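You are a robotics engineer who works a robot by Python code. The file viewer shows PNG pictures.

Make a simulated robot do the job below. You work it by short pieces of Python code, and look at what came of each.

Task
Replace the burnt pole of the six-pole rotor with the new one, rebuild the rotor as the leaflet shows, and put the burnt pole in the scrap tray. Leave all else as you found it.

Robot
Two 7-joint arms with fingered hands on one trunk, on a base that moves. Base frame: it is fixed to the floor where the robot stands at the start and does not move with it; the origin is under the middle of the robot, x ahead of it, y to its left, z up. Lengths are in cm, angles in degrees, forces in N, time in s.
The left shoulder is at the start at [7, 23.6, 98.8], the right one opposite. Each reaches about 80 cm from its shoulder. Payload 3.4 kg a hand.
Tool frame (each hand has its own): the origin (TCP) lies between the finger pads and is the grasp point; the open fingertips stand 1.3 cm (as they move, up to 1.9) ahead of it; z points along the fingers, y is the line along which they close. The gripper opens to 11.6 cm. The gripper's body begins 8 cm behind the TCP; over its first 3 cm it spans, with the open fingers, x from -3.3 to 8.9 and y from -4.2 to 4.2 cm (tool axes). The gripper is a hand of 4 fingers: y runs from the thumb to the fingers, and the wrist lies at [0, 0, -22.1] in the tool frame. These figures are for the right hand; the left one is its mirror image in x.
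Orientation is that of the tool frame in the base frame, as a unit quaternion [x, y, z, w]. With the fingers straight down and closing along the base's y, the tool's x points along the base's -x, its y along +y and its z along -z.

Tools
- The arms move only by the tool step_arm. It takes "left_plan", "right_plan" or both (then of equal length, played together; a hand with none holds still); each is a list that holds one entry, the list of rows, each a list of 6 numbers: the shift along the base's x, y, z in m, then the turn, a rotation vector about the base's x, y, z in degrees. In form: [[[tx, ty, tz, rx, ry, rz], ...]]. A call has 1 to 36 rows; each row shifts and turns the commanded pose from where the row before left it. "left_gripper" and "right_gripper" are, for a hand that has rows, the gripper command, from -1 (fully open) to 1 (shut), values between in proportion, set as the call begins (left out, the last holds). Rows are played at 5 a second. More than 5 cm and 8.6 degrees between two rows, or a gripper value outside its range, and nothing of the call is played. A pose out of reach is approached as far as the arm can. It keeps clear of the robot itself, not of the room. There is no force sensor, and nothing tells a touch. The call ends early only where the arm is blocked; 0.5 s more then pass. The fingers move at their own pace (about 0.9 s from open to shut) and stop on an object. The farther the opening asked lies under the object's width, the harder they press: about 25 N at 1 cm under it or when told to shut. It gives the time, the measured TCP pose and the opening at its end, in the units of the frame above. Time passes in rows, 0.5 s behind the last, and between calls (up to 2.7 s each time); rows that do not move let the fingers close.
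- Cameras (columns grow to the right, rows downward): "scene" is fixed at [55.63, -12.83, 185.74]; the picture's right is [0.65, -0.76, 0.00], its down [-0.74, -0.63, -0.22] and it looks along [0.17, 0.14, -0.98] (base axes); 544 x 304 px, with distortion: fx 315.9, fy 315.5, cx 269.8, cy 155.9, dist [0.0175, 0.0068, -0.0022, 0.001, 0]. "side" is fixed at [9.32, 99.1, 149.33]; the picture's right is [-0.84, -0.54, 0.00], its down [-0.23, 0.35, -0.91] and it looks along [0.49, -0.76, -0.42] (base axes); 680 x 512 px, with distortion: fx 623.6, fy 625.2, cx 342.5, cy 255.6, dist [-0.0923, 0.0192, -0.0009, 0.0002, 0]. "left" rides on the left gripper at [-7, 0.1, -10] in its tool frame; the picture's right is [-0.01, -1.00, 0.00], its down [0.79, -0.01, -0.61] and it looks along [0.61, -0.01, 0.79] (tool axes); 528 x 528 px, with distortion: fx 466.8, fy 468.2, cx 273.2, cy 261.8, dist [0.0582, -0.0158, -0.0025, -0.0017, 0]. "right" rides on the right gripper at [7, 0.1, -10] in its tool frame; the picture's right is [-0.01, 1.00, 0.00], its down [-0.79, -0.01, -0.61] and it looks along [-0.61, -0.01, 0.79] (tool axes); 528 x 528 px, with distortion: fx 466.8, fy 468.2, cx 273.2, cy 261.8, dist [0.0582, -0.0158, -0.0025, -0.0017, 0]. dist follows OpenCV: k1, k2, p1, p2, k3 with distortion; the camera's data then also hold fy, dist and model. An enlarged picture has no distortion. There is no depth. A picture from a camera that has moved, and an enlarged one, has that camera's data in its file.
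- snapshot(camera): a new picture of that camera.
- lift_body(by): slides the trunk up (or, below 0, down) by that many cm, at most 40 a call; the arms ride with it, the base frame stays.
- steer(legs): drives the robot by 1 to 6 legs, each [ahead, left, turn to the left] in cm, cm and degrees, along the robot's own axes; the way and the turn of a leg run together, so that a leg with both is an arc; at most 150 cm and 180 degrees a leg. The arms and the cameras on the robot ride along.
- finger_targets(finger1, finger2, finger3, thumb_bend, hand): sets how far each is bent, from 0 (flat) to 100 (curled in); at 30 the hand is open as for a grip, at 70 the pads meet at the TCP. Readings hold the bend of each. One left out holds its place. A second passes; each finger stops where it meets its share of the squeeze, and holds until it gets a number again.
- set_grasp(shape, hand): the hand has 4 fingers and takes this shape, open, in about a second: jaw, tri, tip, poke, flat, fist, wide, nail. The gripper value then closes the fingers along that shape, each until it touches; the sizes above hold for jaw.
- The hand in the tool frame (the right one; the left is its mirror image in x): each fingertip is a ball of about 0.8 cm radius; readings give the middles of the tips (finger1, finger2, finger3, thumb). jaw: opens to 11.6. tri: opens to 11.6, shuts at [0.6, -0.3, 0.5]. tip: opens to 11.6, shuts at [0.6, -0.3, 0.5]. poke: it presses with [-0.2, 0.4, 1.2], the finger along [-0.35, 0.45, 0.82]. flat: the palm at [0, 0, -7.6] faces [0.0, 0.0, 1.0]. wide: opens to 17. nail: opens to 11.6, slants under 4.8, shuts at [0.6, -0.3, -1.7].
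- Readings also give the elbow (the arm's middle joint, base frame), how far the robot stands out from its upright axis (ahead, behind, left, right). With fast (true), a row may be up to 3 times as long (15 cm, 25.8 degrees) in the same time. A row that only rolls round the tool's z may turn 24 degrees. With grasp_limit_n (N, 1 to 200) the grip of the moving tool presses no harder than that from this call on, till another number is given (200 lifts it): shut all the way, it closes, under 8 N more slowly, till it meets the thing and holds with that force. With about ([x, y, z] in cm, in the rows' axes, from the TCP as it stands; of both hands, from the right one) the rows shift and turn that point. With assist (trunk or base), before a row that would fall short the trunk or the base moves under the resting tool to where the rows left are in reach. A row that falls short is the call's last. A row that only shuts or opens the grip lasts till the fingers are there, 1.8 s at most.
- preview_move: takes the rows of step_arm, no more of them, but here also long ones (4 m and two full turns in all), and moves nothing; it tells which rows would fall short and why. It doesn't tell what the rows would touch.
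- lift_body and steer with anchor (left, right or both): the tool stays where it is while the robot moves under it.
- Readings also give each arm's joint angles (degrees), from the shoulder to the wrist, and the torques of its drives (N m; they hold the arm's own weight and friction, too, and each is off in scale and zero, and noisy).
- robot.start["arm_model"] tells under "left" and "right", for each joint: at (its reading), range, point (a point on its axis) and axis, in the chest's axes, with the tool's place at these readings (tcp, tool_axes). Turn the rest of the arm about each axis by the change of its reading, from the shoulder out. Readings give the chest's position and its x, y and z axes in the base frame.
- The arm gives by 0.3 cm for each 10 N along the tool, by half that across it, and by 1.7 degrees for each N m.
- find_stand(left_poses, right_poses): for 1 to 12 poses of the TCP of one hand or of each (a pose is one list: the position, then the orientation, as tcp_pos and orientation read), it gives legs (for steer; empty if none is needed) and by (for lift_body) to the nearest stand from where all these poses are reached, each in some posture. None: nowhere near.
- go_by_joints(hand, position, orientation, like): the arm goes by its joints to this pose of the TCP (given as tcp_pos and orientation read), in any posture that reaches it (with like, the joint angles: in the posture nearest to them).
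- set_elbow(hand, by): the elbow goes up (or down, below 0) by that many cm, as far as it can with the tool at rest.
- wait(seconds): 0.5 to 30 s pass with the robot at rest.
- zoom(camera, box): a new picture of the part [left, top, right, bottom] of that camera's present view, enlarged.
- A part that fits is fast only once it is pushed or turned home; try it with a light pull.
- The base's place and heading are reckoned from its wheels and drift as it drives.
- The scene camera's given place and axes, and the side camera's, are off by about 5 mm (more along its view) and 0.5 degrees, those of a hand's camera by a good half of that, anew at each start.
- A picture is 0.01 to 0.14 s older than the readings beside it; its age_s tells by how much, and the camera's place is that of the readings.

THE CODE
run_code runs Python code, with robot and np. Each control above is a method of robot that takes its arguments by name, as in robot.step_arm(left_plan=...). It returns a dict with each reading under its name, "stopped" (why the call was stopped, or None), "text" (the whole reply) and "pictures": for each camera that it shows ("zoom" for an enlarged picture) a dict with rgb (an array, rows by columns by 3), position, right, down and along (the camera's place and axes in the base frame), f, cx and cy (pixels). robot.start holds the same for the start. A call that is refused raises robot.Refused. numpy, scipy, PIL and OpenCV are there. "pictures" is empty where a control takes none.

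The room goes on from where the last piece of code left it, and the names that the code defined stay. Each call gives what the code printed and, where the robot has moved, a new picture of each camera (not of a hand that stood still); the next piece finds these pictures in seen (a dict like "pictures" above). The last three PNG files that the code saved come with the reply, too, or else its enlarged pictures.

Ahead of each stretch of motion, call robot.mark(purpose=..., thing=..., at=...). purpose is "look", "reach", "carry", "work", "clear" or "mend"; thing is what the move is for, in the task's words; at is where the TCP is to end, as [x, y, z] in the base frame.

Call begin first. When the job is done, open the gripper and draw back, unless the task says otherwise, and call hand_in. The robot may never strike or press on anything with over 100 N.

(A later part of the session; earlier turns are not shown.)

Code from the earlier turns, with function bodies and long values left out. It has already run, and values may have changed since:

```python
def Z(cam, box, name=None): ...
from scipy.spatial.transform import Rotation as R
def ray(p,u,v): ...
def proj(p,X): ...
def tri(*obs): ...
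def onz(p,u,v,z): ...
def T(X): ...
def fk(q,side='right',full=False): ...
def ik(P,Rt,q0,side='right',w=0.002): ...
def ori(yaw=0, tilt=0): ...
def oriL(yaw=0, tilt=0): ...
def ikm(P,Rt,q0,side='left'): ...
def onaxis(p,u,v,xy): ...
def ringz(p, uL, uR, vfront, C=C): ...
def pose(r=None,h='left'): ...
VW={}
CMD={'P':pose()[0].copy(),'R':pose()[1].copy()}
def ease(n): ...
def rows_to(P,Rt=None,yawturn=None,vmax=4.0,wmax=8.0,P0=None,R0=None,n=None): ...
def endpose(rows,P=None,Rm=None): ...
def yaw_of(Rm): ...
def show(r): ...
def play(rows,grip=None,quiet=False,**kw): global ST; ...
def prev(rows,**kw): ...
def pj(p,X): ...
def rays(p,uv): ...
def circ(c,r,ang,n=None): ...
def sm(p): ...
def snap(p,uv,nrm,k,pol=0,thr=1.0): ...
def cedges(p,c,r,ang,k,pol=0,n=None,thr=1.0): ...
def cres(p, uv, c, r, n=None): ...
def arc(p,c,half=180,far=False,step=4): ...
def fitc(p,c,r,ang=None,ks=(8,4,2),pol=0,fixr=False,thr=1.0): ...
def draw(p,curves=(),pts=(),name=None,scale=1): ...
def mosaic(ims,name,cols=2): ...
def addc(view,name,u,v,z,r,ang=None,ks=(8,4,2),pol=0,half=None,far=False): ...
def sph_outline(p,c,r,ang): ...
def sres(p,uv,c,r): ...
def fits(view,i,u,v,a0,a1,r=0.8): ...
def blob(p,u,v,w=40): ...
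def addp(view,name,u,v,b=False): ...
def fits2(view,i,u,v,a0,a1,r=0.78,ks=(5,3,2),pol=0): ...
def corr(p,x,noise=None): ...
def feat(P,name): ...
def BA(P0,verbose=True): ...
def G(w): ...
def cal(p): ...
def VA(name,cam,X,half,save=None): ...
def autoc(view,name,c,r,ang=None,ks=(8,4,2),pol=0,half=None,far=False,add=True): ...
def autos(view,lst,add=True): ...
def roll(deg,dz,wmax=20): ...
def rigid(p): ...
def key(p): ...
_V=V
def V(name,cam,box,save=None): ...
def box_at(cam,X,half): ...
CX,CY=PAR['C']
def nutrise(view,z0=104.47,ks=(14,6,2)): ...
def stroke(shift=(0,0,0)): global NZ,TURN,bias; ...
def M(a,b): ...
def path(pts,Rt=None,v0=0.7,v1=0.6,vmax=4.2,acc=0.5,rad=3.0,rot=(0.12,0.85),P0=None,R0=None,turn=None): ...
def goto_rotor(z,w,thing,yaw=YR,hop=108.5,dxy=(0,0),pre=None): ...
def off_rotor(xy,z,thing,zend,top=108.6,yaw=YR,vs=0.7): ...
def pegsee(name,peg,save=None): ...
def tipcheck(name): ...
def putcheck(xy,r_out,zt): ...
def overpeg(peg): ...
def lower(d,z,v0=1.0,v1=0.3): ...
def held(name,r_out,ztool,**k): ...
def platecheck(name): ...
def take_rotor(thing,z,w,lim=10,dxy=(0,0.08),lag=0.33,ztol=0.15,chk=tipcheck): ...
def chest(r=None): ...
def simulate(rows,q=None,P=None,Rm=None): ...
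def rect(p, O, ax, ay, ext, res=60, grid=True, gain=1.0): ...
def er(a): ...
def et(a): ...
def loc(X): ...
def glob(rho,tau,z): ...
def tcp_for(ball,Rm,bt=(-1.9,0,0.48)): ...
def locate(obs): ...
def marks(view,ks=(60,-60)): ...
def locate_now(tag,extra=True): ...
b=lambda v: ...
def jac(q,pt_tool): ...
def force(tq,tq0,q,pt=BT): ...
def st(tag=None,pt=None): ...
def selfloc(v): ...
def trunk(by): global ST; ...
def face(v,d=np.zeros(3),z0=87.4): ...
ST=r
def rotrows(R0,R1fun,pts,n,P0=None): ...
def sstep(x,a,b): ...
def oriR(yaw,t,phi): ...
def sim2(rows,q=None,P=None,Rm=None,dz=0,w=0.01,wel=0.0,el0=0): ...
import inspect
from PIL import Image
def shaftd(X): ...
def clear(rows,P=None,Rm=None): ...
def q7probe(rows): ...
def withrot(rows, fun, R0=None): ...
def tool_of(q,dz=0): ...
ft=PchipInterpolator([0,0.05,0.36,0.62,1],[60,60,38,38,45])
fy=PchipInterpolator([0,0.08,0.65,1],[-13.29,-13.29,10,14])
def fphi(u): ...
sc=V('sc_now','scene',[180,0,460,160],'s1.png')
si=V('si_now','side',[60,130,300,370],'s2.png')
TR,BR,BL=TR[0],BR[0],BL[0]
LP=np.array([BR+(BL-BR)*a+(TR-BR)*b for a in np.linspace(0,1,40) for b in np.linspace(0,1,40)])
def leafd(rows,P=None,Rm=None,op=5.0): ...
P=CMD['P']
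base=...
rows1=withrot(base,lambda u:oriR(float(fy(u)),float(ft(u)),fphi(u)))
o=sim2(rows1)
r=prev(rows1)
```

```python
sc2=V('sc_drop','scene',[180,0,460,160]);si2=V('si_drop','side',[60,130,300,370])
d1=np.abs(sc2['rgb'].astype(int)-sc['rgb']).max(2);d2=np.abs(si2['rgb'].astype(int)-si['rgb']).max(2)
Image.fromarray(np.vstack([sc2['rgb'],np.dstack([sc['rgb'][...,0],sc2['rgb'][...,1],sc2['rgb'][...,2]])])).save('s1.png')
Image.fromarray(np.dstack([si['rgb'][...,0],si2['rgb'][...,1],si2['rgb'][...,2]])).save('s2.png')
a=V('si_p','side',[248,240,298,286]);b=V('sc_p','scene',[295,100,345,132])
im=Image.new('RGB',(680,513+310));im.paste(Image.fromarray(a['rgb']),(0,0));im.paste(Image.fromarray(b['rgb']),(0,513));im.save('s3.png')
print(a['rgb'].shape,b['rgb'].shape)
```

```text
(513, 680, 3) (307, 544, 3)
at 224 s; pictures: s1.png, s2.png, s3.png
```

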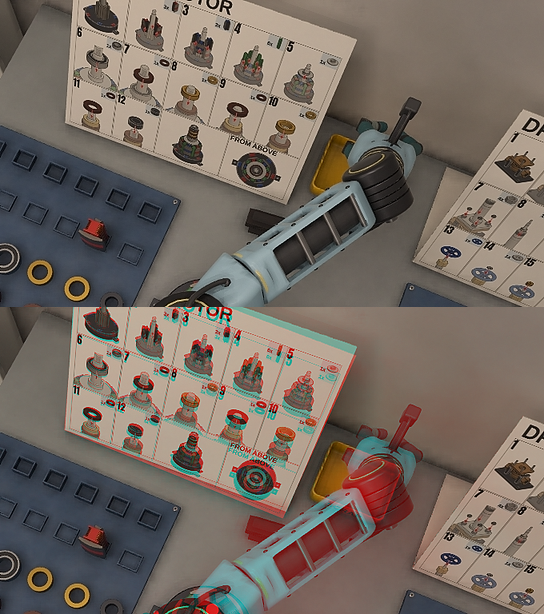

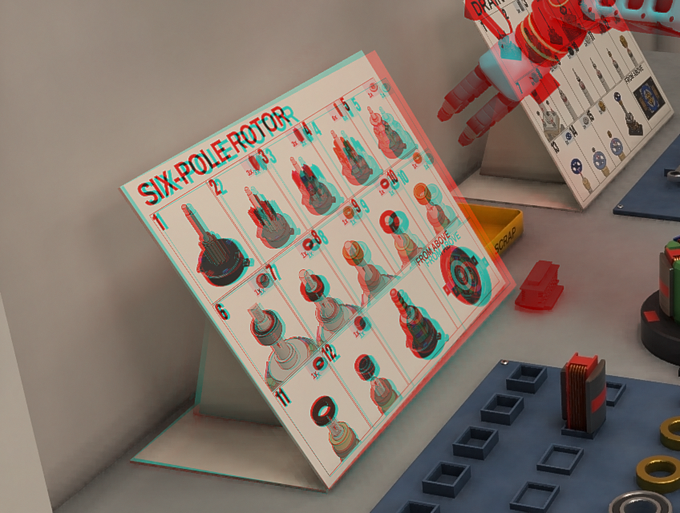

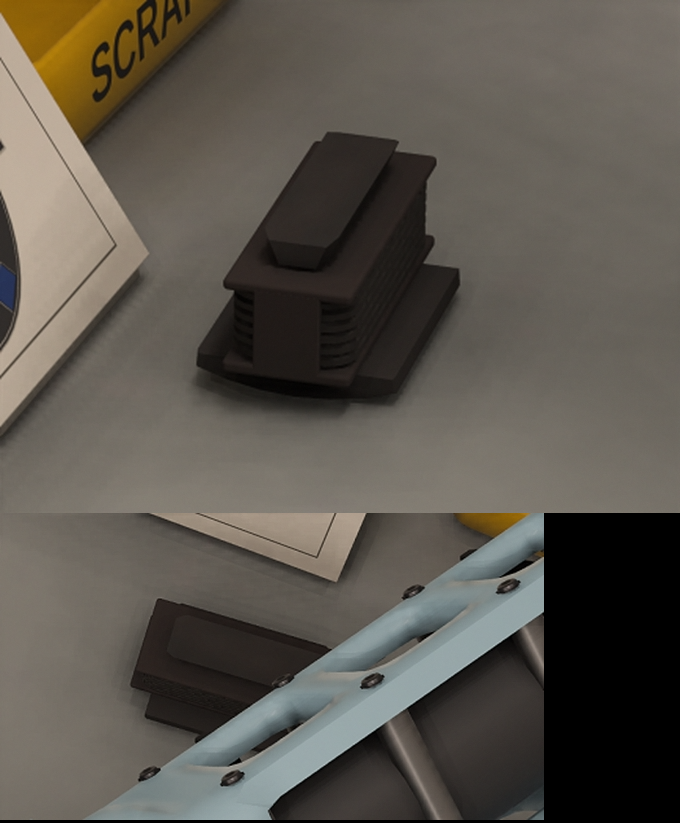

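```python
a=cal(VW['si_p']);b=cal(VW['sc_p'])
A1=tri((a,225,283),(b,158,87));A2=tri((a,352,293),(b,131,173));print(A1,A2)
zf=(A1[0][2]+A2[0][2])/2
for zz in (zf,88.0):
    c=[onz(a,*uv,zz) for uv in[(225,283),(352,293),(436,157),(318,143)]];print(np.array(c),np.mean(c,0))
print([onz(b,*uv,88.0) for uv in[(158,87),(131,173),(325,133),(250,195)]])
sc2=VW['sc_drop'];si2=VW['si_drop']
print(tri((sc2,356,39),(si2,363,50)),tri((sc2,288,204),(si2,503,287)),tri((sc2,66,123),(si2,330,490)))
# weight check from torques
print(ST['left_joint torques'])
```

```text
(array([92.47,  1.  , 87.87]), [0.04, 0.04]) (array([89.75, -0.1 , 87.82]), [0.31, 0.31])
[[ 9.256e+01  9.500e-01  8.784e+01]
 [ 9.011e+01 -8.000e-02  8.784e+01]
 [ 9.275e+01 -6.310e+00  8.784e+01]
 [ 9.529e+01 -5.510e+00  8.784e+01]] [92.6775 -2.7375 87.84  ]
[[92.34  1.2  88.  ]
 [89.9   0.17 88.  ]
 [92.54 -6.04 88.  ]
 [95.07 -5.24 88.  ]] [92.4625 -2.4775 88.    ]
[array([92.39,  0.97, 88.  ]), array([89.4 , -0.27, 88.  ]), array([94.79, -4.37, 88.  ]), array([91.41, -3.82, 88.  ])]
(array([112.15,   2.73, 111.69]), [0.15, 0.15]) (array([98.6 , -2.09, 85.09]), [0.35, 0.35]) (array([84.49, 37.57, 85.84]), [0.14, 0.14])
[15.11, -0.58, 3.1, 0.51, -0.22, -0.74, -0.11]
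at 224 s; pictures: none, as the robot has not moved
```

```python
TR,BR,BL=np.array([112.15,2.73,111.69]),np.array([98.4,-2.09,85.1]),np.array([84.4,37.6,85.5])
LP=np.array([BR+(BL-BR)*a+(TR-BR)*b for a in np.linspace(0,1,50) for b in np.linspace(0,1,50)])
PB=np.array([92.45,-2.6,87.55]);YB=-67.1
base=path([[99,-7.5,104],[PB[0],PB[1],103.5]],vmax=1.35,acc=0.4,rad=4)
def sm(u,a,b): x=np.clip((u-a)/(b-a),0,1);return 0.7*x+0.3*(3*x*x-2*x**3)
R0=CMD['R'];R1=oriL(YB,0);rv=R.from_matrix(R1@R0.T).as_rotvec()
rows2=withrot(base,lambda u:R.from_rotvec(rv*sm(u,0,1)).as_matrix()@R0)
print(len(rows2),np.max([np.linalg.norm(w[3:]) for w in rows2]),leafd(rows2,op=6.3).min(0).round(1));prev(rows2)
o=sim2(rows2)
for k in o[::4]+o[-1:]: print(k)
Pe,Re=endpose(rows2)
for by in (-10,-12):
    rows3=[[0,0,(PB[2]-(Pe[2]+by))/500,0,0,0]]*5
    print(by,sim2(rows3,q=o[-1][1],P=Pe+[0,0,by],Rm=Re,dz=by)[-1],leafd(rows3,P=Pe+[0,0,by],Rm=Re,op=6.3).min(0).round(1))
```

```text
15 8.780418555542001 [11.7 13.5  5.9  5.8]
every row is in reach
left fingertips at the last pose, as now bent (base frame): [[90.6, -1.2, 103.0], [91.7, -4.9, 103.1], [94.5, -3.7, 103.0], [93.1, -0.3, 103.1]]
(array([107.9,  -9.2, 101.2]), array([  64.,   17.,  -67.,   50., -145.,   48.,  -47.]), 0.0, array([ 63.,  -9., 121.]), np.float64(15.8))
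(array([103.1,  -8.3, 102.7]), array([  64.,   19.,  -62.,   59., -146.,   70.,  -23.]), 0.0, array([ 63.,  -8., 122.]), np.float64(17.1))
(array([ 98.3,  -6.5, 103.6]), array([  65.,   18.,  -54.,   55., -140.,   87.,   -1.]), 0.0, array([ 63.,  -8., 122.]), np.float64(18.5))
(array([ 93.9,  -3.6, 103.6]), array([  66.,   20.,  -45.,   49., -134.,   97.,   16.]), 0.0, array([ 63.,  -7., 123.]), np.float64(18.9))
(array([ 92.4,  -2.6, 103.5]), array([  65.,   22.,  -43.,   48., -132.,   99.,   20.]), 0.0, array([ 62.,  -6., 123.]), np.float64(18.9))
-10 (array([92.4, -2.6, 87.6]), array([  62.,   19.,  -44.,   42., -133.,   91.,   18.]), 0.0, array([ 62.,  -7., 111.]), np.float64(6.0)) [ 9.5 10.1  2.6  4.5]
-12 (array([92.4, -2.6, 87.5]), array([  63.,   21.,  -44.,   45., -133.,   94.,   19.]), 0.0, array([ 62.,  -7., 110.]), np.float64(5.0)) [ 9.5 10.1  2.6  4.5]
at 224 s; pictures: scene, side
```

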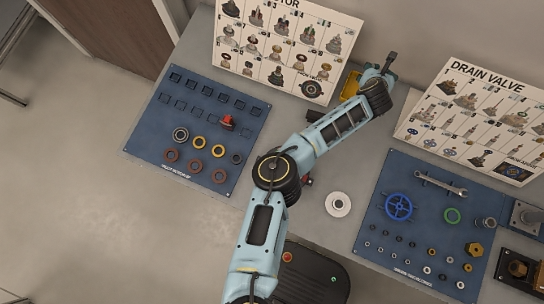

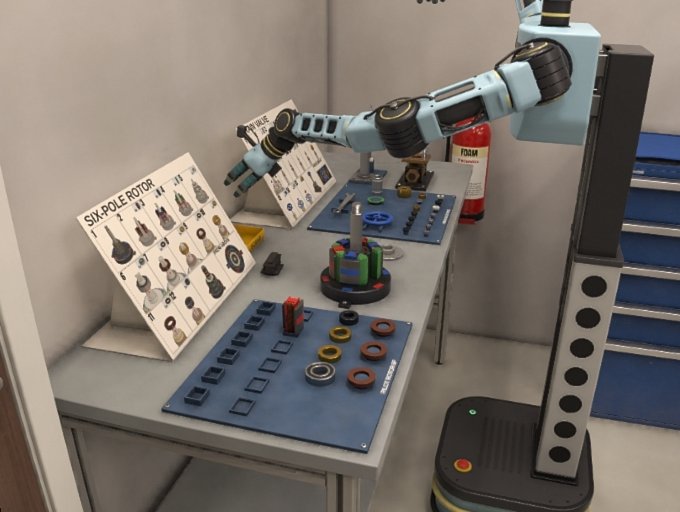

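```python
base=path([[99,-7.5,104],[PB[0],PB[1],103.0]],vmax=1.25,acc=0.4,rad=4)
rows2=withrot(base,lambda u:R.from_rotvec(rv*sm(u,0,1)).as_matrix()@R0)
print(len(rows2),np.max([np.linalg.norm(w[3:]) for w in rows2]))
robot.mark(purpose='mend',thing='burnt pole',at=[float(x) for x in PB])
play(rows2,grip=G(5.0))
print(ST['left_shape'],ST['left_elbow'])
r=robot.set_elbow(hand='left',by=float(min(10,133-ST['left_elbow'][2])));ST=r;show(r);print(r['left_elbow'])
o=sim2([[0,0,-0.0109,0,0,0]]*5,P=CMD['P']+[0,0,-10],dz=-10)[-1];print(o)
if o[4]>10:
    trunk(-10)
    V('p1','left',[0,0,528,528],'s1.png');print(ST['left_elbow'])
```

```text
16 8.077667151804613
t 228.2 stop None tcp [ 92.58  -2.43 103.2 ] err [0.13 0.17 0.2 ] roterr [-0.03  0.16 -0.15] yaw -67.3 w 5.01
  q [64.6, 23.1, -44.4, 50.0, -130.5, 98.5, 21.2] tq [15.12, 0.66, 2.42, 0.91, 0.0, -0.16, -0.16]
  tips [[-1.88, 3.32, 0.31], [1.91, 3.28, 0.56], [1.92, -3.33, 0.56], [-1.88, -3.32, 0.51]] [53.0, 53.0, 53.0, 53.0]
jaw [61.73, -5.62, 122.99]
t 230.0 stop None tcp [ 92.6   -2.38 103.22] err [0.15 0.22 0.22] roterr [ 0.19 -0.13  0.1 ] yaw -67.0 w 5.01
  q [92.3, 28.2, -112.4, 49.5, -74.4, 75.1, 26.0] tq [15.48, -0.79, 2.97, -4.11, 0.12, -0.22, -0.2]
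  tips [[-1.88, 3.32, 0.31], [1.91, 3.28, 0.56], [1.92, -3.33, 0.56], [-1.88, -3.32, 0.51]] [53.0, 53.0, 53.0, 53.0]
[62.56, -3.55, 132.57]
(array([92.4, -2.6, 87.5]), array([  85.,   24., -113.,   41.,  -74.,   70.,   23.]), 0.0, array([ 64.,  -5., 119.]), np.float64(11.2))
t 231.9 stop None tcp [92.28 -2.43 93.19] err [-0.17  0.17  0.19] roterr [ 0.1  -0.06 -0.06] yaw -67.2 w 5.01
  q [93.5, 28.0, -114.7, 49.8, -72.4, 74.5, 25.9] tq [14.39, -0.87, 3.26, -4.37, 0.02, -0.16, -0.16]
  tips [[-1.88, 3.32, 0.31], [1.91, 3.28, 0.56], [1.92, -3.33, 0.56], [-1.88, -3.32, 0.51]] [53.0, 53.0, 53.0, 53.0]
  chest [40.86, -45.35, 122.36]
[62.47, -3.74, 122.85]
at 232 s; pictures: scene, right, left, side, s1.png
```

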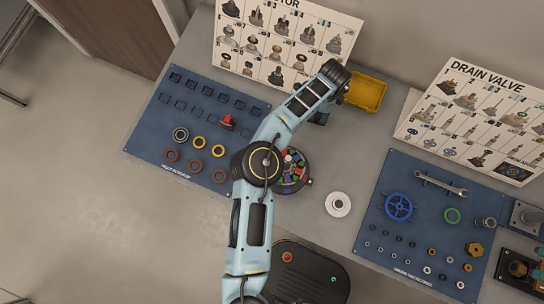

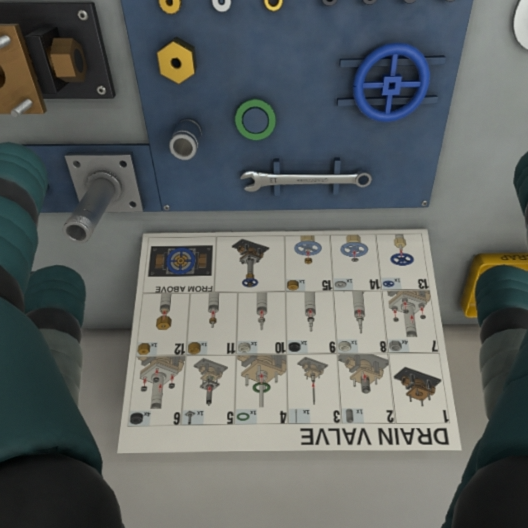

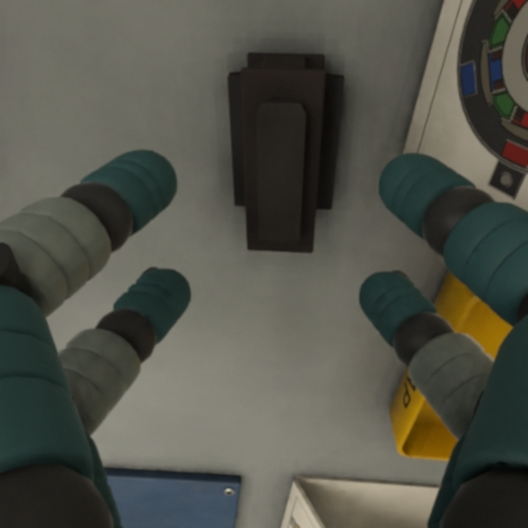

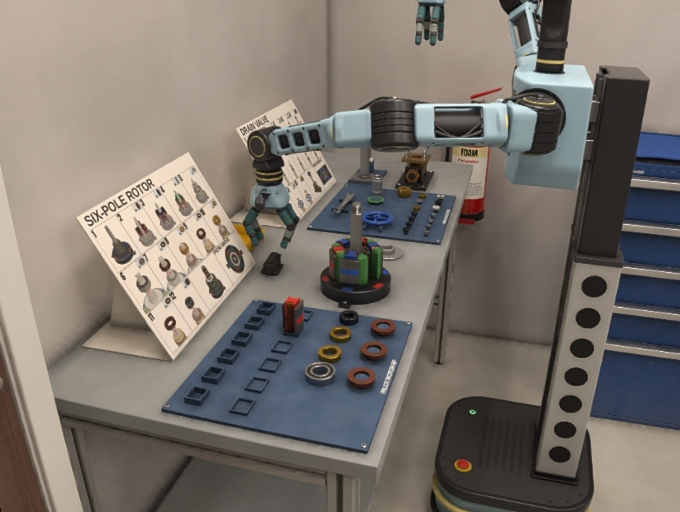

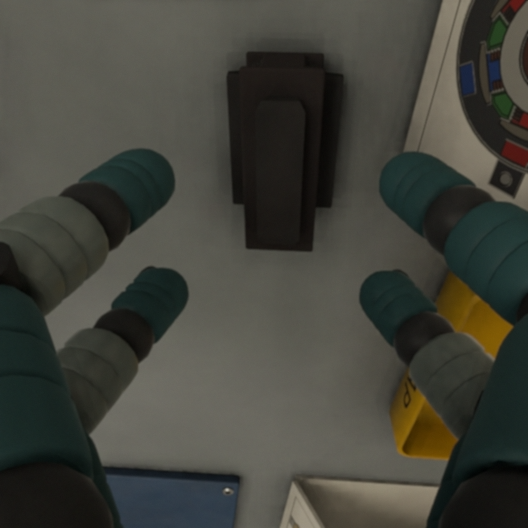

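```python
v=V('p2','left',[170,30,410,270]);im=(255*np.clip(v['rgb']/255.*1.9,0,1)**0.8).astype(np.uint8);Image.fromarray(im).resize((1056,1056),Image.BICUBIC).save('s1.png')
p=cal(VW['p1'])
c=np.array([onz(p,*uv,87.92) for uv in[(241,67),(324,68),(313,250),(246,248)]]);print(c,c.mean(0))
d=(c[2]+c[3]-c[0]-c[1])/2;print(np.degrees(np.arctan2(d[1],d[0])),np.linalg.norm(d),np.linalg.norm(c[0]-c[1]))
print(ST['robot x, y, heading'],ST['chest axes'])
```

```text
[[90.05  0.14 87.92]
 [92.41  1.12 87.92]
 [95.15 -5.21 87.92]
 [92.68 -6.18 87.92]] [92.5725 -2.5325 87.92  ]
-66.99848954823962 6.871306280468079 2.555386467836127
[40.51, -45.18, 15.7] [[0.9626, 0.2708, -0.0026], [-0.2708, 0.9626, 0.0], [0.0025, 0.0007, 1.0]]
at 232 s; pictures: s1.png
```

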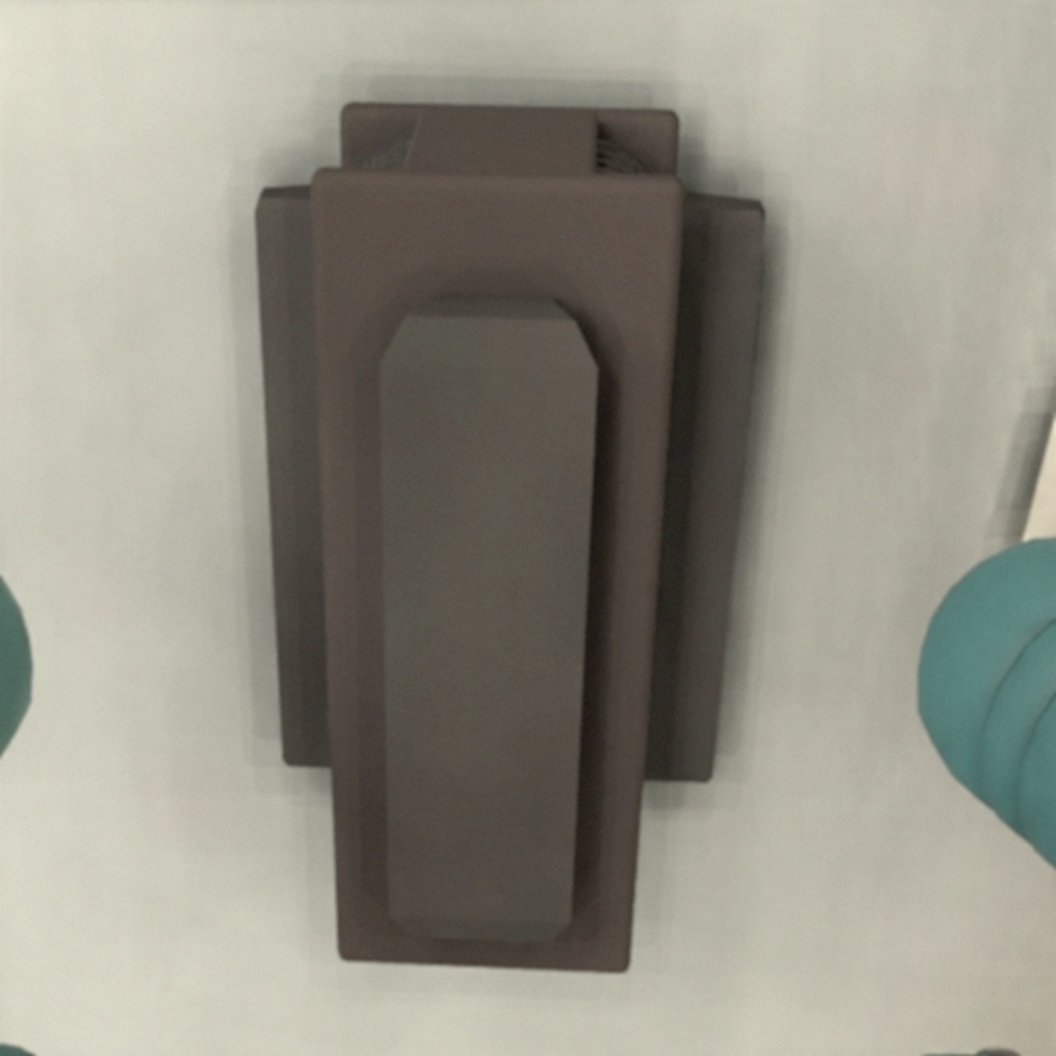

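```python
p=cal(VW['p2']);a=cal(VW['si_p'])
hc=[(312,170),(683,178),(630,971),(338,960)];scn=[(353,291),(224,283),(317,142),(437,156)]
T=[tri((p,u/2,v/2),(a,*s)) for (u,v),s in zip(hc,scn)]
for t in T: print(t)
for zz in (87.5,87.7,87.9):
    c=np.array([onz(p,u/2,v/2,zz) for u,v in hc]);d=(c[2]+c[3]-c[0]-c[1])/2
    print(zz,c.mean(0).round(2),np.linalg.norm(d).round(2),np.linalg.norm(c[0]-c[1]).round(2),np.linalg.norm(c[2]-c[3]).round(2))
dv=[(381,366),(598,372),(573,915),(387,905),(408,316),(570,318)]
print([tri((p,u/2,v/2),(a,*s)) for (u,v),s in zip([dv[4],dv[5]],[(326,247),(272,240)])])
for zz in (88.4,88.6):
    c=np.array([onz(p,u/2,v/2,zz) for u,v in dv]);print(zz,np.linalg.norm(c[0]-c[1]).round(2),np.linalg.norm(c[2]-c[3]).round(2),np.linalg.norm(c[4]-c[5]).round(2),np.linalg.norm((c[4]+c[5]-c[0]-c[1])/2).round(2),c[:4].mean(0))
print([tri((p,u/2,v/2),(a,*s)) for (u,v),s in zip([(256,205),(765,215),(283,765)],[(397,379),(197,348),(458,268)])])
```

```text
(array([89.98,  0.1 , 87.99]), [0.04, 0.04])
(array([92.44,  1.11, 87.94]), [0.0, 0.0])
(array([95.12, -5.25, 88.  ]), [0.02, 0.02])
(array([92.68, -6.24, 87.91]), [0.01, 0.01])
87.5 [92.66 -2.76 87.5 ] 7.11 2.7 2.74
87.7 [92.62 -2.67 87.7 ] 7.02 2.66 2.7
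87.9 [92.58 -2.58 87.9 ] 6.92 2.63 2.67
[(array([90.96, -0.37, 88.54]), [0.0, 0.0]), (array([9.200e+01, 8.000e-02, 8.861e+01]), [0.01, 0.01])]
88.4 1.57 1.61 1.16 0.38 [92.59  -2.725 88.4  ]
88.6 1.55 1.58 1.14 0.37 [92.5475 -2.6275 88.6   ]
[(array([89.77, -0.97, 85.62]), [0.02, 0.02]), (array([93.57,  0.72, 86.01]), [0.01, 0.01]), (array([91.83, -5.77, 85.71]), [0.02, 0.02])]
at 232 s; pictures: none, as the robot has not moved
```

```python
rows=path([[92.70,-2.70,87.42]],v0=0.8,v1=0.4,vmax=1.6,acc=0.4)
print(len(rows));prev(rows)
robot.mark(purpose='mend',thing='burnt pole',at=[92.56,-2.56,87.6])
play(rows)
if abs(ST['left_tcp_pos'][2]-87.6)<0.3 and not ST['stopped']:
    play([[0]*6],grip=1,grasp_limit_n=25)
tqa=np.array(ST['left_joint torques'])
print(ST['left_elbow'])
V('p3','left',[100,30,430,360],'s1.png');V('p3s','side',[228,215,318,286],'s2.png')
```

```text
6
every row is in reach
left fingertips at the last pose, as now bent (base frame): [[88.8, -2.1, 87.2], [90.3, -5.6, 87.1], [96.4, -3.0, 87.1], [94.9, 0.4, 87.1]]
t 233.8 stop None tcp [92.61 -2.61 87.63] err [-0.09  0.09  0.21] roterr [ 0.   -0.   -0.06] yaw -67.2 w 5.01
  q [86.0, 23.6, -114.3, 41.5, -72.5, 70.2, 22.7] tq [15.39, -0.12, 2.23, -3.58, 0.0, -0.19, -0.09]
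  tips [[-1.88, 3.32, 0.31], [1.91, 3.28, 0.56], [1.92, -3.33, 0.56], [-1.88, -3.32, 0.51]] [53.0, 53.0, 53.0, 53.0]
t 236.3 stop None tcp [92.69 -2.58 87.62] err [-0.01  0.12  0.2 ] roterr [-0.06 -0.1  -0.06] yaw -67.2 w 2.25
  q [86.1, 23.8, -114.4, 41.9, -72.6, 70.0, 22.9] tq [16.3, 0.6, 2.78, -4.02, -0.07, -0.1, -0.08]
  tips [[-1.86, 1.88, 0.41], [1.96, 1.89, 0.52], [1.9, -1.84, 0.41], [-1.73, -1.73, 0.48]] [63.0, 63.0, 63.0, 62.0]
[63.34, -5.44, 119.49]
at 236 s; pictures: scene, left, side, s1.png, s2.png
```

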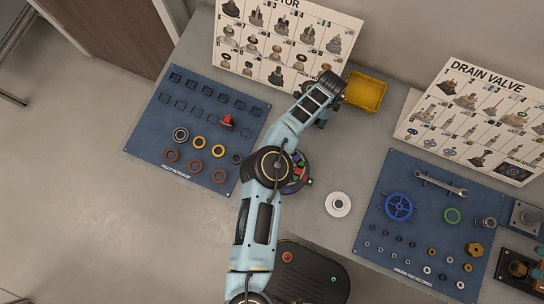

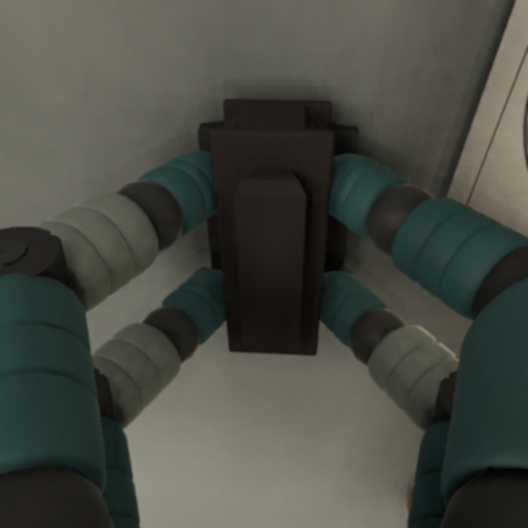

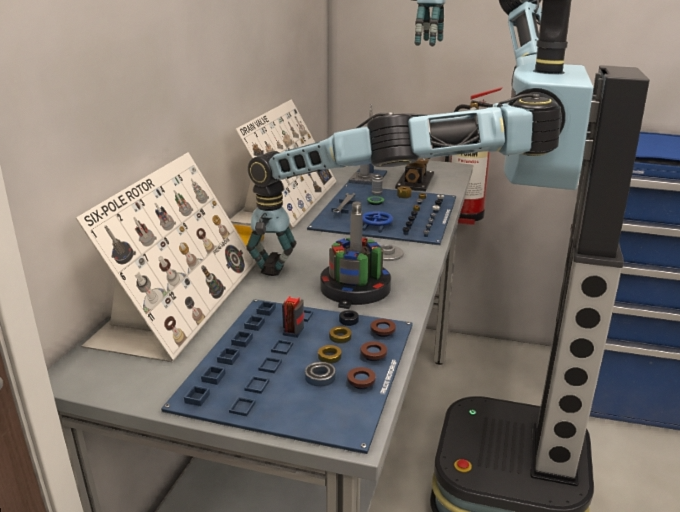

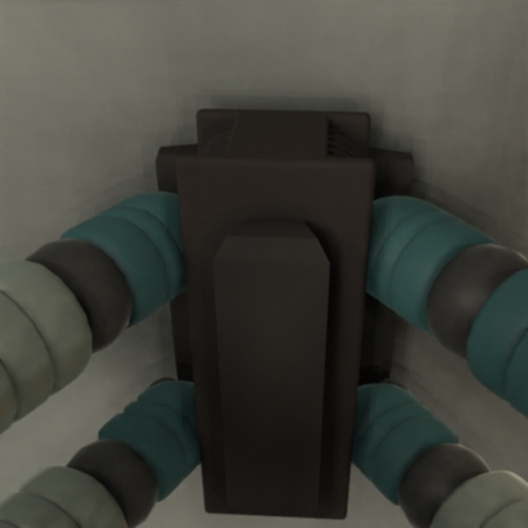

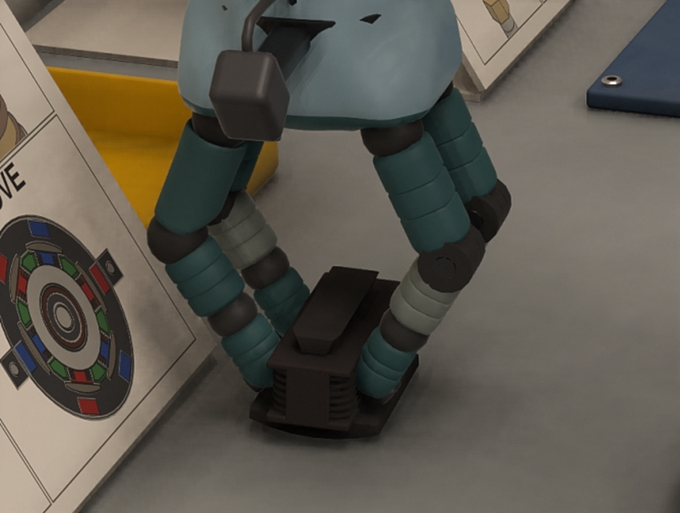

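```python
P=CMD['P'];dirT=np.array([np.cos(np.radians(16.5)),np.sin(np.radians(16.5)),0])
def totray(t,zend=92.5):
    zl=2.75*np.sin(np.radians(t))+2.55*np.cos(np.radians(t))
    PT=np.array([109.3,-8.9,85.4+zl+0.1])-1.2*dirT
    base=path([P+[0,0,3.0],[95,-8,94.5],[104,-10.3,95],[PT[0],PT[1],zend]],vmax=1.7,v0=0.5,acc=0.3,rad=3)
    y0=-67.1
    rows=withrot(base,lambda u:oriL(y0+(15-y0)*sm(u,0.08,0.92),0)if False else R.from_euler('z',15,degrees=True).as_matrix()@R.from_euler('y',-t*sm(u,0.12,0.9),degrees=True).as_matrix()@oriL((y0-15)*(1-sm(u,0.08,0.92)),0))
    return rows,PT
for t in (33,36,39,42):
    rows,PT=totray(t);Pe,Re=endpose(rows);dn=[[0,0,(PT[2]-Pe[2])/300,0,0,0]]*3
    o=sim2(rows+dn,wel=0.03,el0=-2)
    print(t,len(rows),round(np.max([np.linalg.norm(w[3:]) for w in rows]),1),leafd(rows+dn,op=5.8).min(0).round(1),o[-1],min(k[4] for k in o));print(robot.preview_move(left_plan=[[[float(x) for x in w] for w in rows+dn]])['text'][:200])
```

```text
33 17 8.8 [ 9.5 10.1  3.   4.3] (array([108.1,  -9.2,  89.1]), array([  77.,    1., -102.,   15.,  -92.,   42.,  110.]), 0.1, array([ 67., -16., 116.]), np.float64(12.8)) 11.5
every row is in reach
left fingertips at the last pose, as now bent (base frame): [[107.2, -11.2, 87.9], [110.3, -10.4, 89.9], [109.3, -6.8, 90.0], [106.3, -7.7, 88.0]]
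36 17 8.9 [ 9.5 10.1  3.   4.3] (array([108.1,  -9.2,  89.2]), array([  79.,    8., -107.,   29.,  -98.,   39.,  122.]), 0.01, array([ 66., -13., 116.]), np.float64(11.4)) 11.4
every row is in reach
left fingertips at the last pose, as now bent (base frame): [[107.3, -11.2, 87.9], [110.3, -10.4, 90.0], [109.3, -6.8, 90.1], [106.4, -7.7, 87.9]]
39 17 9.1 [ 9.5 10.1  3.   4.3] (array([108.1,  -9.2,  89.2]), array([  80.,   11., -110.,   36., -104.,   36.,  131.]), 0.01, array([ 66., -11., 117.]), np.float64(10.8)) 10.8
every row is in reach
left fingertips at the last pose, as now bent (base frame): [[107.3, -11.2, 87.8], [110.2, -10.4, 90.2], [109.2, -6.9, 90.2], [106.5, -7.7, 87.9]]
42 17 9.2 [ 9.5 10.1  3.   4.3] (array([108.1,  -9.2,  89.2]), array([  81.,   13., -112.,   42., -111.,   33.,  140.]), 0.01, array([ 66., -10., 117.]), np.float64(10.2)) 10.2
every row is in reach
left fingertips at the last pose, as now bent (base frame): [[107.4, -11.2, 87.8], [110.2, -10.4, 90.3], [109.2, -6.9, 90.4], [106.5, -7.7, 87.9]]
at 236 s; pictures: scene, side
```

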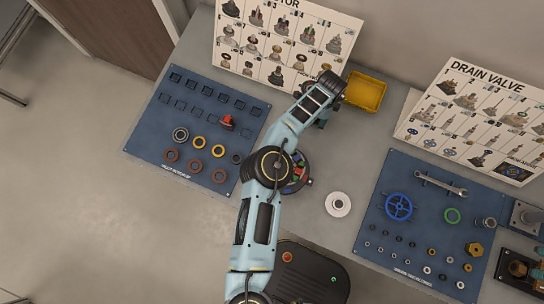

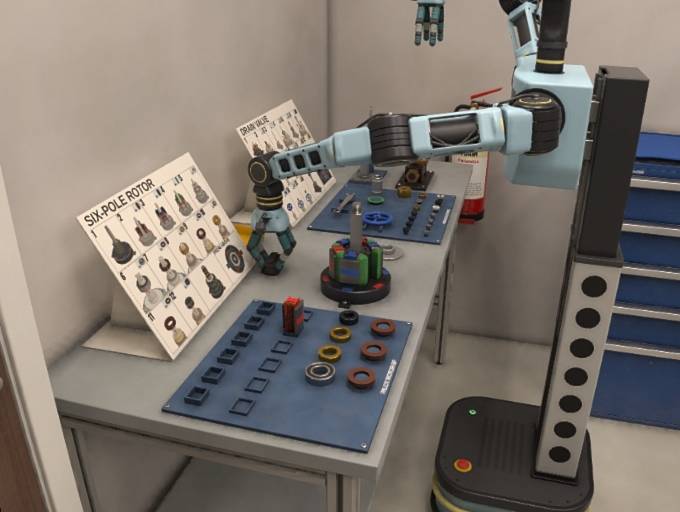

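```python
t=35
zl=2.75*np.sin(np.radians(t))+2.55*np.cos(np.radians(t));PT=np.array([109.3,-8.9,85.4+zl+0.1])-1.2*dirT
base=path([P+[0,0,3.0],[95,-8,94.5],[104,-10.3,95],[PT[0],PT[1],92.3]],vmax=1.5,v0=0.5,acc=0.3,rad=3)
rows=withrot(base,lambda u:R.from_euler('z',15,degrees=True).as_matrix()@R.from_euler('y',-t*sm(u,0.12,0.9),degrees=True).as_matrix()@oriL((-67.1-15)*(1-sm(u,0.08,0.92)),0))
print(len(rows),np.max([np.linalg.norm(w[3:]) for w in rows]))
robot.mark(purpose='carry',thing='burnt pole',at=[float(x) for x in PT])
play(rows);print(ST['left_elbow'])
V('t1','left',[0,0,528,528],'s1.png');V('t1s','side',[200,170,300,270],'s2.png')
```

```text
18 7.972260572538294
t 240.5 stop None tcp [108.13  -9.02  92.74] err [-0.02  0.22  0.44] roterr [0.19 0.17 0.01] yaw 15.0 w 2.25
  q [88.3, 10.9, -119.5, 38.6, -88.1, 39.7, 126.0] tq [17.91, -0.61, 2.72, -5.36, -0.35, -0.96, -0.08]
  tips [[-1.86, 1.88, 0.41], [1.87, 1.9, 0.34], [1.9, -1.84, 0.41], [-1.73, -1.73, 0.48]] [63.0, 63.0, 63.0, 62.0]
[66.47, -10.75, 120.26]
at 240 s; pictures: scene, left, side, s1.png, s2.png
```

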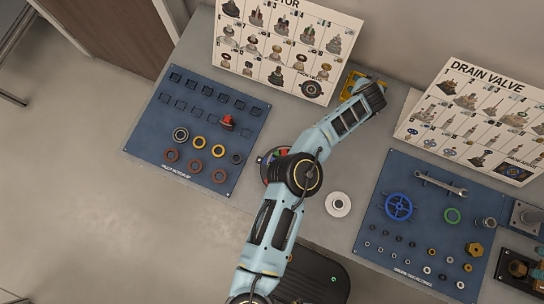

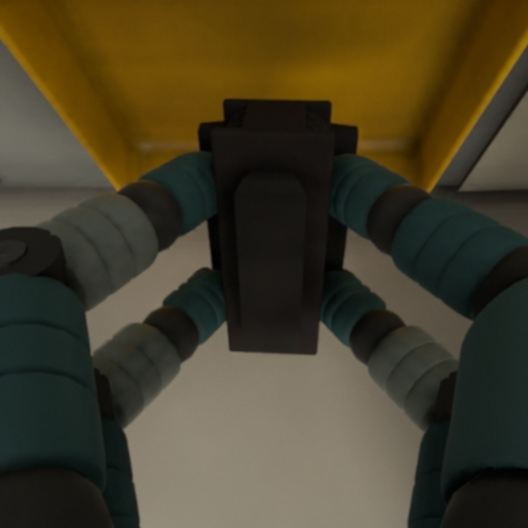

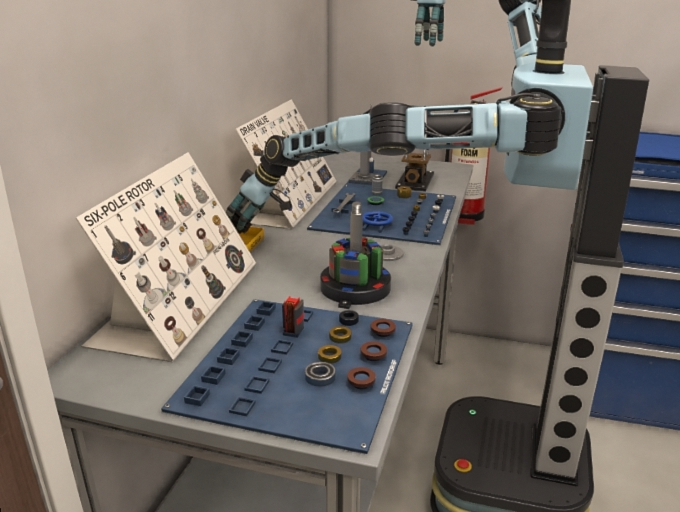

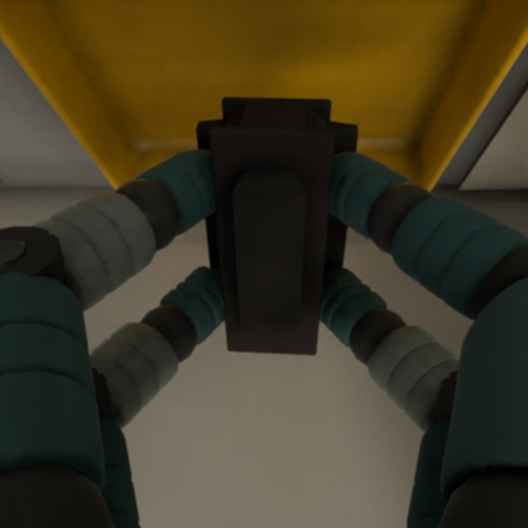

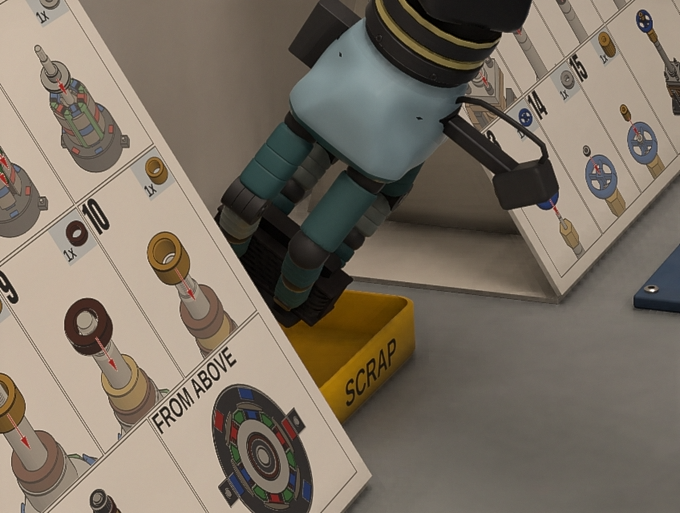

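```python
p=cal(VW['t1']);Pn,_=p['tool']
for uv,z in [((140,146),85.3),((415,146),85.3),((275,146),85.3),((108,188),88.2),((432,188),88.2),((5,10),88.2),((527,30),88.2)]:
    X=onz(p,*uv,z);print(X,round((X-PT)@dirT,2),round((X-PT)@[-dirT[1],dirT[0],0],2))
s=cal(VW['t1s']);print([onz(s,*uv,88.2) for uv in[(412,300)]],[onz(s,*uv,85.1) for uv in[(412,358)]])
tq0=np.array(ST['left_joint torques'])
rows=path([[PT[0],PT[1]-0.2,PT[2]-0.4]],v0=0.8,v1=0.3,vmax=1.0,acc=0.3);print(len(rows))
play(rows);print(ST['left_elbow'])
V('t2','left',[0,0,528,528],'s1.png');V('t2s','side',[200,170,300,270],'s2.png')
```

```text
[116.41 -13.03  85.3 ] 6.84 -5.98
[113.07  -1.21  85.3 ] 7.0 6.3
[114.77  -7.21  85.3 ] 6.92 0.07
[114.99 -14.01  88.2 ] 5.2 -6.52
[111.48  -1.7   88.2 ] 5.34 6.28
[106.41 -15.72  88.2 ] -3.51 -5.72
[103.8   -4.18  88.2 ] -2.73 6.09
[array([105.9, -15.9,  88.2])] [array([105.91, -15.68,  85.1 ])]
6
t 242.5 stop None tcp [108.09  -9.1   89.11] err [-0.06  0.34  0.34] roterr [ 0.24  0.06 -0.11] yaw 14.9 w 2.25
  q [82.2, 7.0, -118.3, 29.9, -87.1, 37.1, 122.1] tq [17.92, -0.11, 2.12, -5.21, -0.25, -0.95, -0.19]
  tips [[-1.86, 1.88, 0.41], [1.87, 1.9, 0.34], [1.9, -1.84, 0.41], [-1.73, -1.73, 0.48]] [63.0, 63.0, 63.0, 62.0]
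[66.78, -12.67, 117.0]
at 243 s; pictures: scene, left, side, s1.png, s2.png
```

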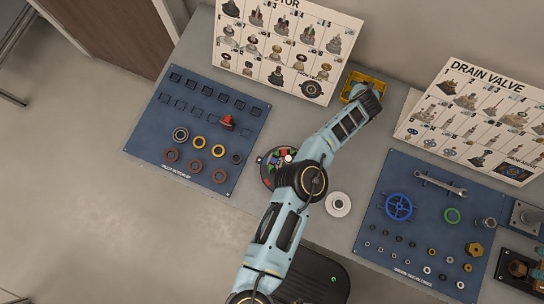

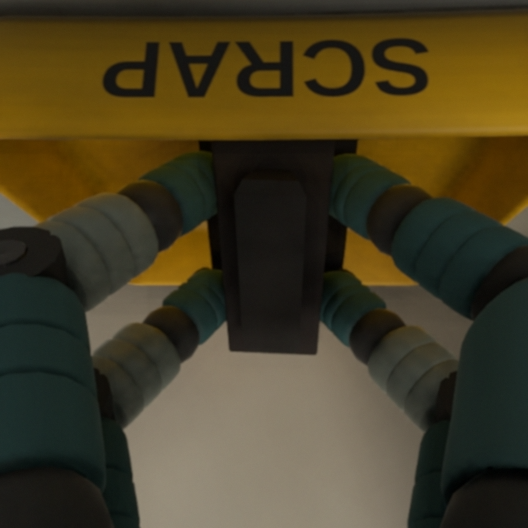

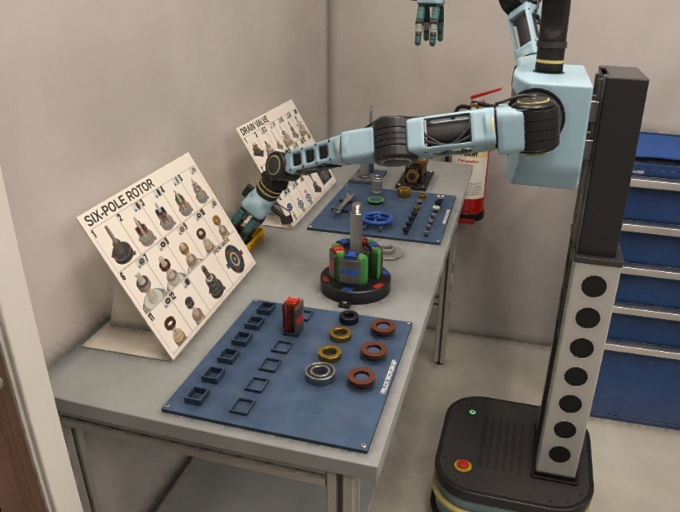

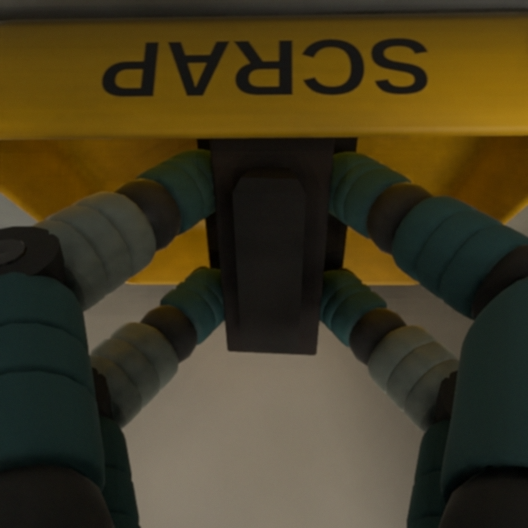

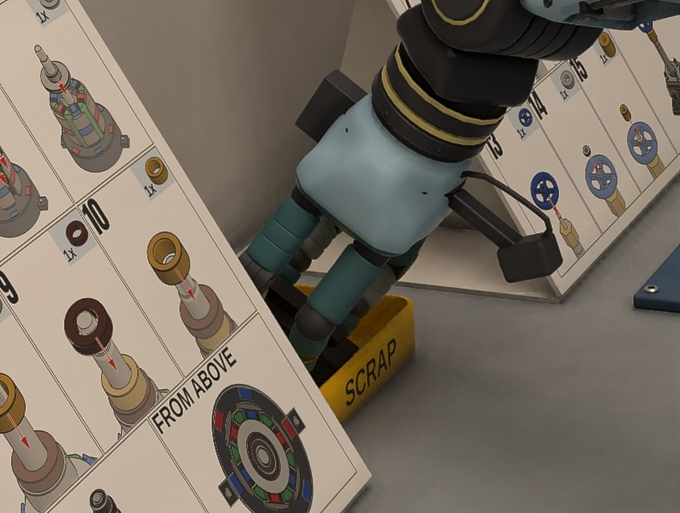

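```python
robot.mark(purpose='clear',thing='burnt pole',at=[float(x) for x in CMD['P']])
play([[0]*6],grip=G(4.8))
V('t3','left',[0,0,528,528],'s1.png');V('t3c','scene',[335,62,395,118],'s2.png')
NP0=np.array([71.8,17.4,89.2])
a=VA('n_si','side',NP0,6);b=VA('n_sc','scene',NP0,6)
im=Image.new('RGB',(680,513+310));im.paste(Image.fromarray(a['rgb']),(0,0));im.paste(Image.fromarray(b['rgb']),(0,513));im.save('s3.png')
```

```text
t 243.7 stop None tcp [108.05  -9.06  89.09] err [-0.1   0.38  0.32] roterr [0.2  0.06 0.  ] yaw 15.0 w 4.87
  q [82.0, 6.9, -118.3, 29.6, -87.0, 37.0, 121.8] tq [15.72, -0.15, 1.85, -4.53, -0.06, -0.58, -0.18]
  tips [[-1.93, 3.25, 0.35], [1.89, 3.11, 0.47], [1.94, -3.16, 0.49], [-1.91, -3.27, 0.48]] [53.0, 53.0, 53.0, 53.0]
at 244 s; pictures: scene, left, side, s1.png, s2.png, s3.png
```

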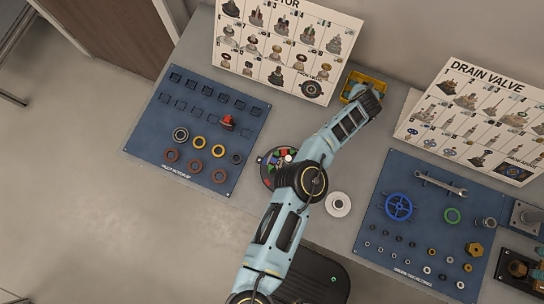

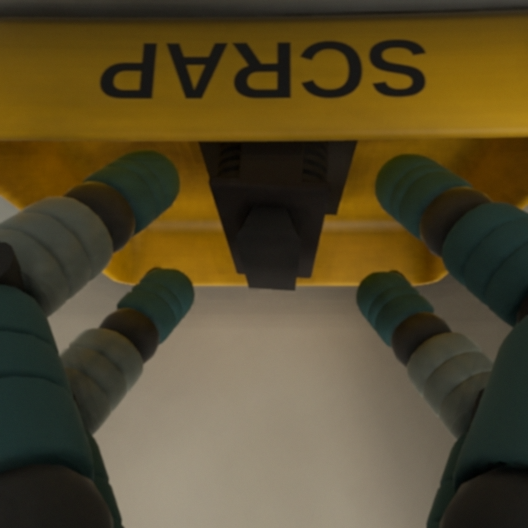

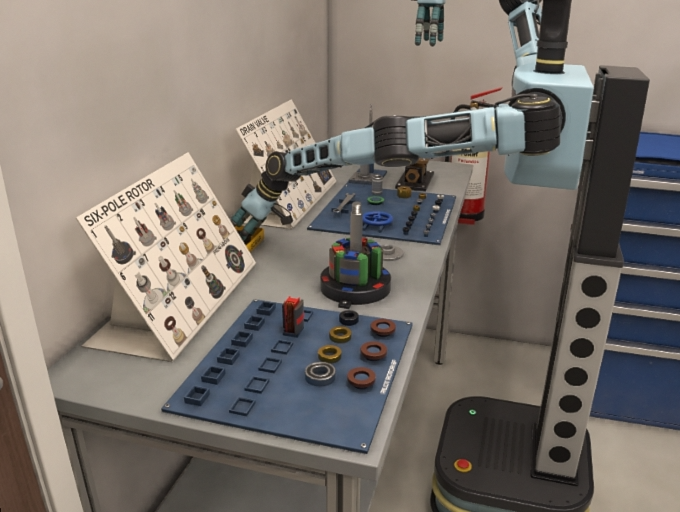

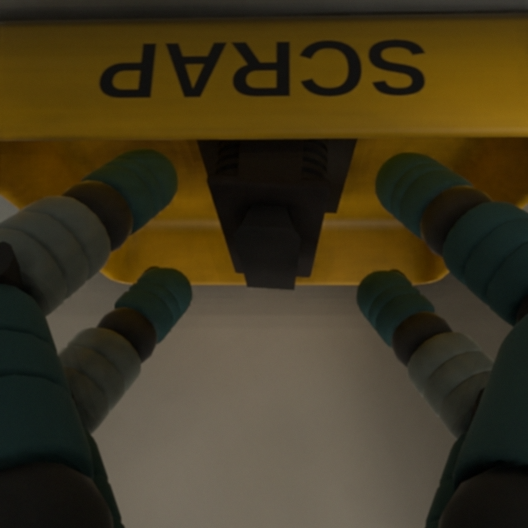

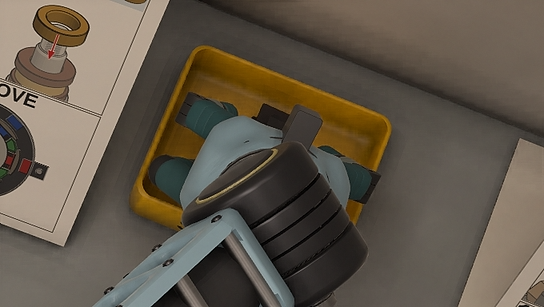

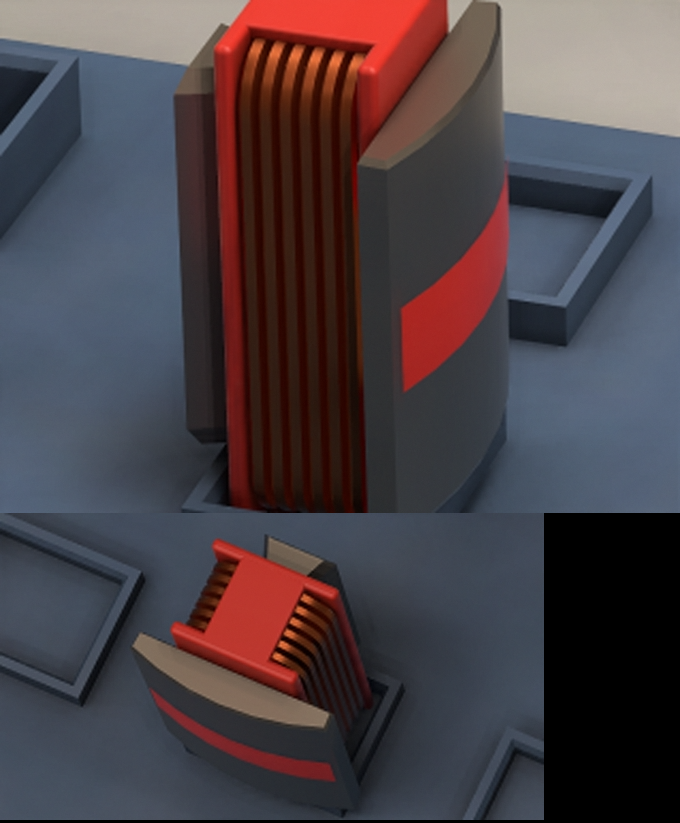

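```python
P=CMD['P'];zt=CMD['R'][:,2]
NPc=np.array([71.8,17.4,0]);HV=NPc-1.9*dirT+[0,0,97.5]
base=path([P-zt*3+[0,0,3.0],[97,-8,99],[84,4,102],[HV[0]+1,HV[1]-1,101],HV],vmax=3.6,v0=0.8,acc=0.45,rad=4)
rows=withrot(base,lambda u:oriL(15+1.5*sm(u,0.1,0.8),35*(1-sm(u,0.15,0.75))))
print(len(rows),np.max([np.linalg.norm(w[3:]) for w in rows]),clear(rows).min(0).round(1),leafd(rows,op=6.3).min(0).round(1))
o=sim2(rows);print(o[-1],min(k[4] for k in o))
r=prev(rows)
if 'every row' in r['text'] and leafd(rows,op=6.3).min()>3 and clear(rows).min()>5 and min(k[4] for k in o)>10:
    robot.mark(purpose='reach',thing='new pole',at=[float(HV[0]),float(HV[1]),91.6])
    play(rows);print(ST['left_elbow'])
    V('n1','left',[150,40,400,290],'s1.png');V('tr_c','scene',[335,62,395,118],'s2.png');VA('ro_c','scene',[CX,CY,95],9,'s3.png')
```

```text
19 4.411650969865745 [ 8.3 15.5 11.2] [11.5 10.5  3.6  6.2]
(array([70. , 16.9, 97.5]), array([ 119.,   77., -131.,   81.,  -82.,   80.,   92.]), 0.0, array([ 42.,   7., 125.]), np.float64(27.2)) 12.4
every row is in reach
left fingertips at the last pose, as now bent (base frame): [[69.0, 13.5, 97.3], [72.6, 14.5, 97.2], [70.8, 20.7, 97.2], [67.2, 19.6, 97.3]]
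t 248.8 stop None tcp [69.75 17.4  97.43] err [-0.23  0.54 -0.07] roterr [-0.02  0.11 -0.06] yaw 16.4 w 4.89
  q [116.7, 77.9, -126.1, 81.1, -83.2, 81.2, 91.6] tq [7.59, -5.13, 4.64, -2.8, 0.13, -0.19, -0.07]
  tips [[-1.93, 3.25, 0.35], [1.89, 3.11, 0.47], [1.94, -3.16, 0.49], [-1.91, -3.27, 0.48]] [53.0, 53.0, 53.0, 53.0]
[41.1, 6.38, 123.99]
at 249 s; pictures: scene, left, side, s1.png, s2.png, s3.png
```

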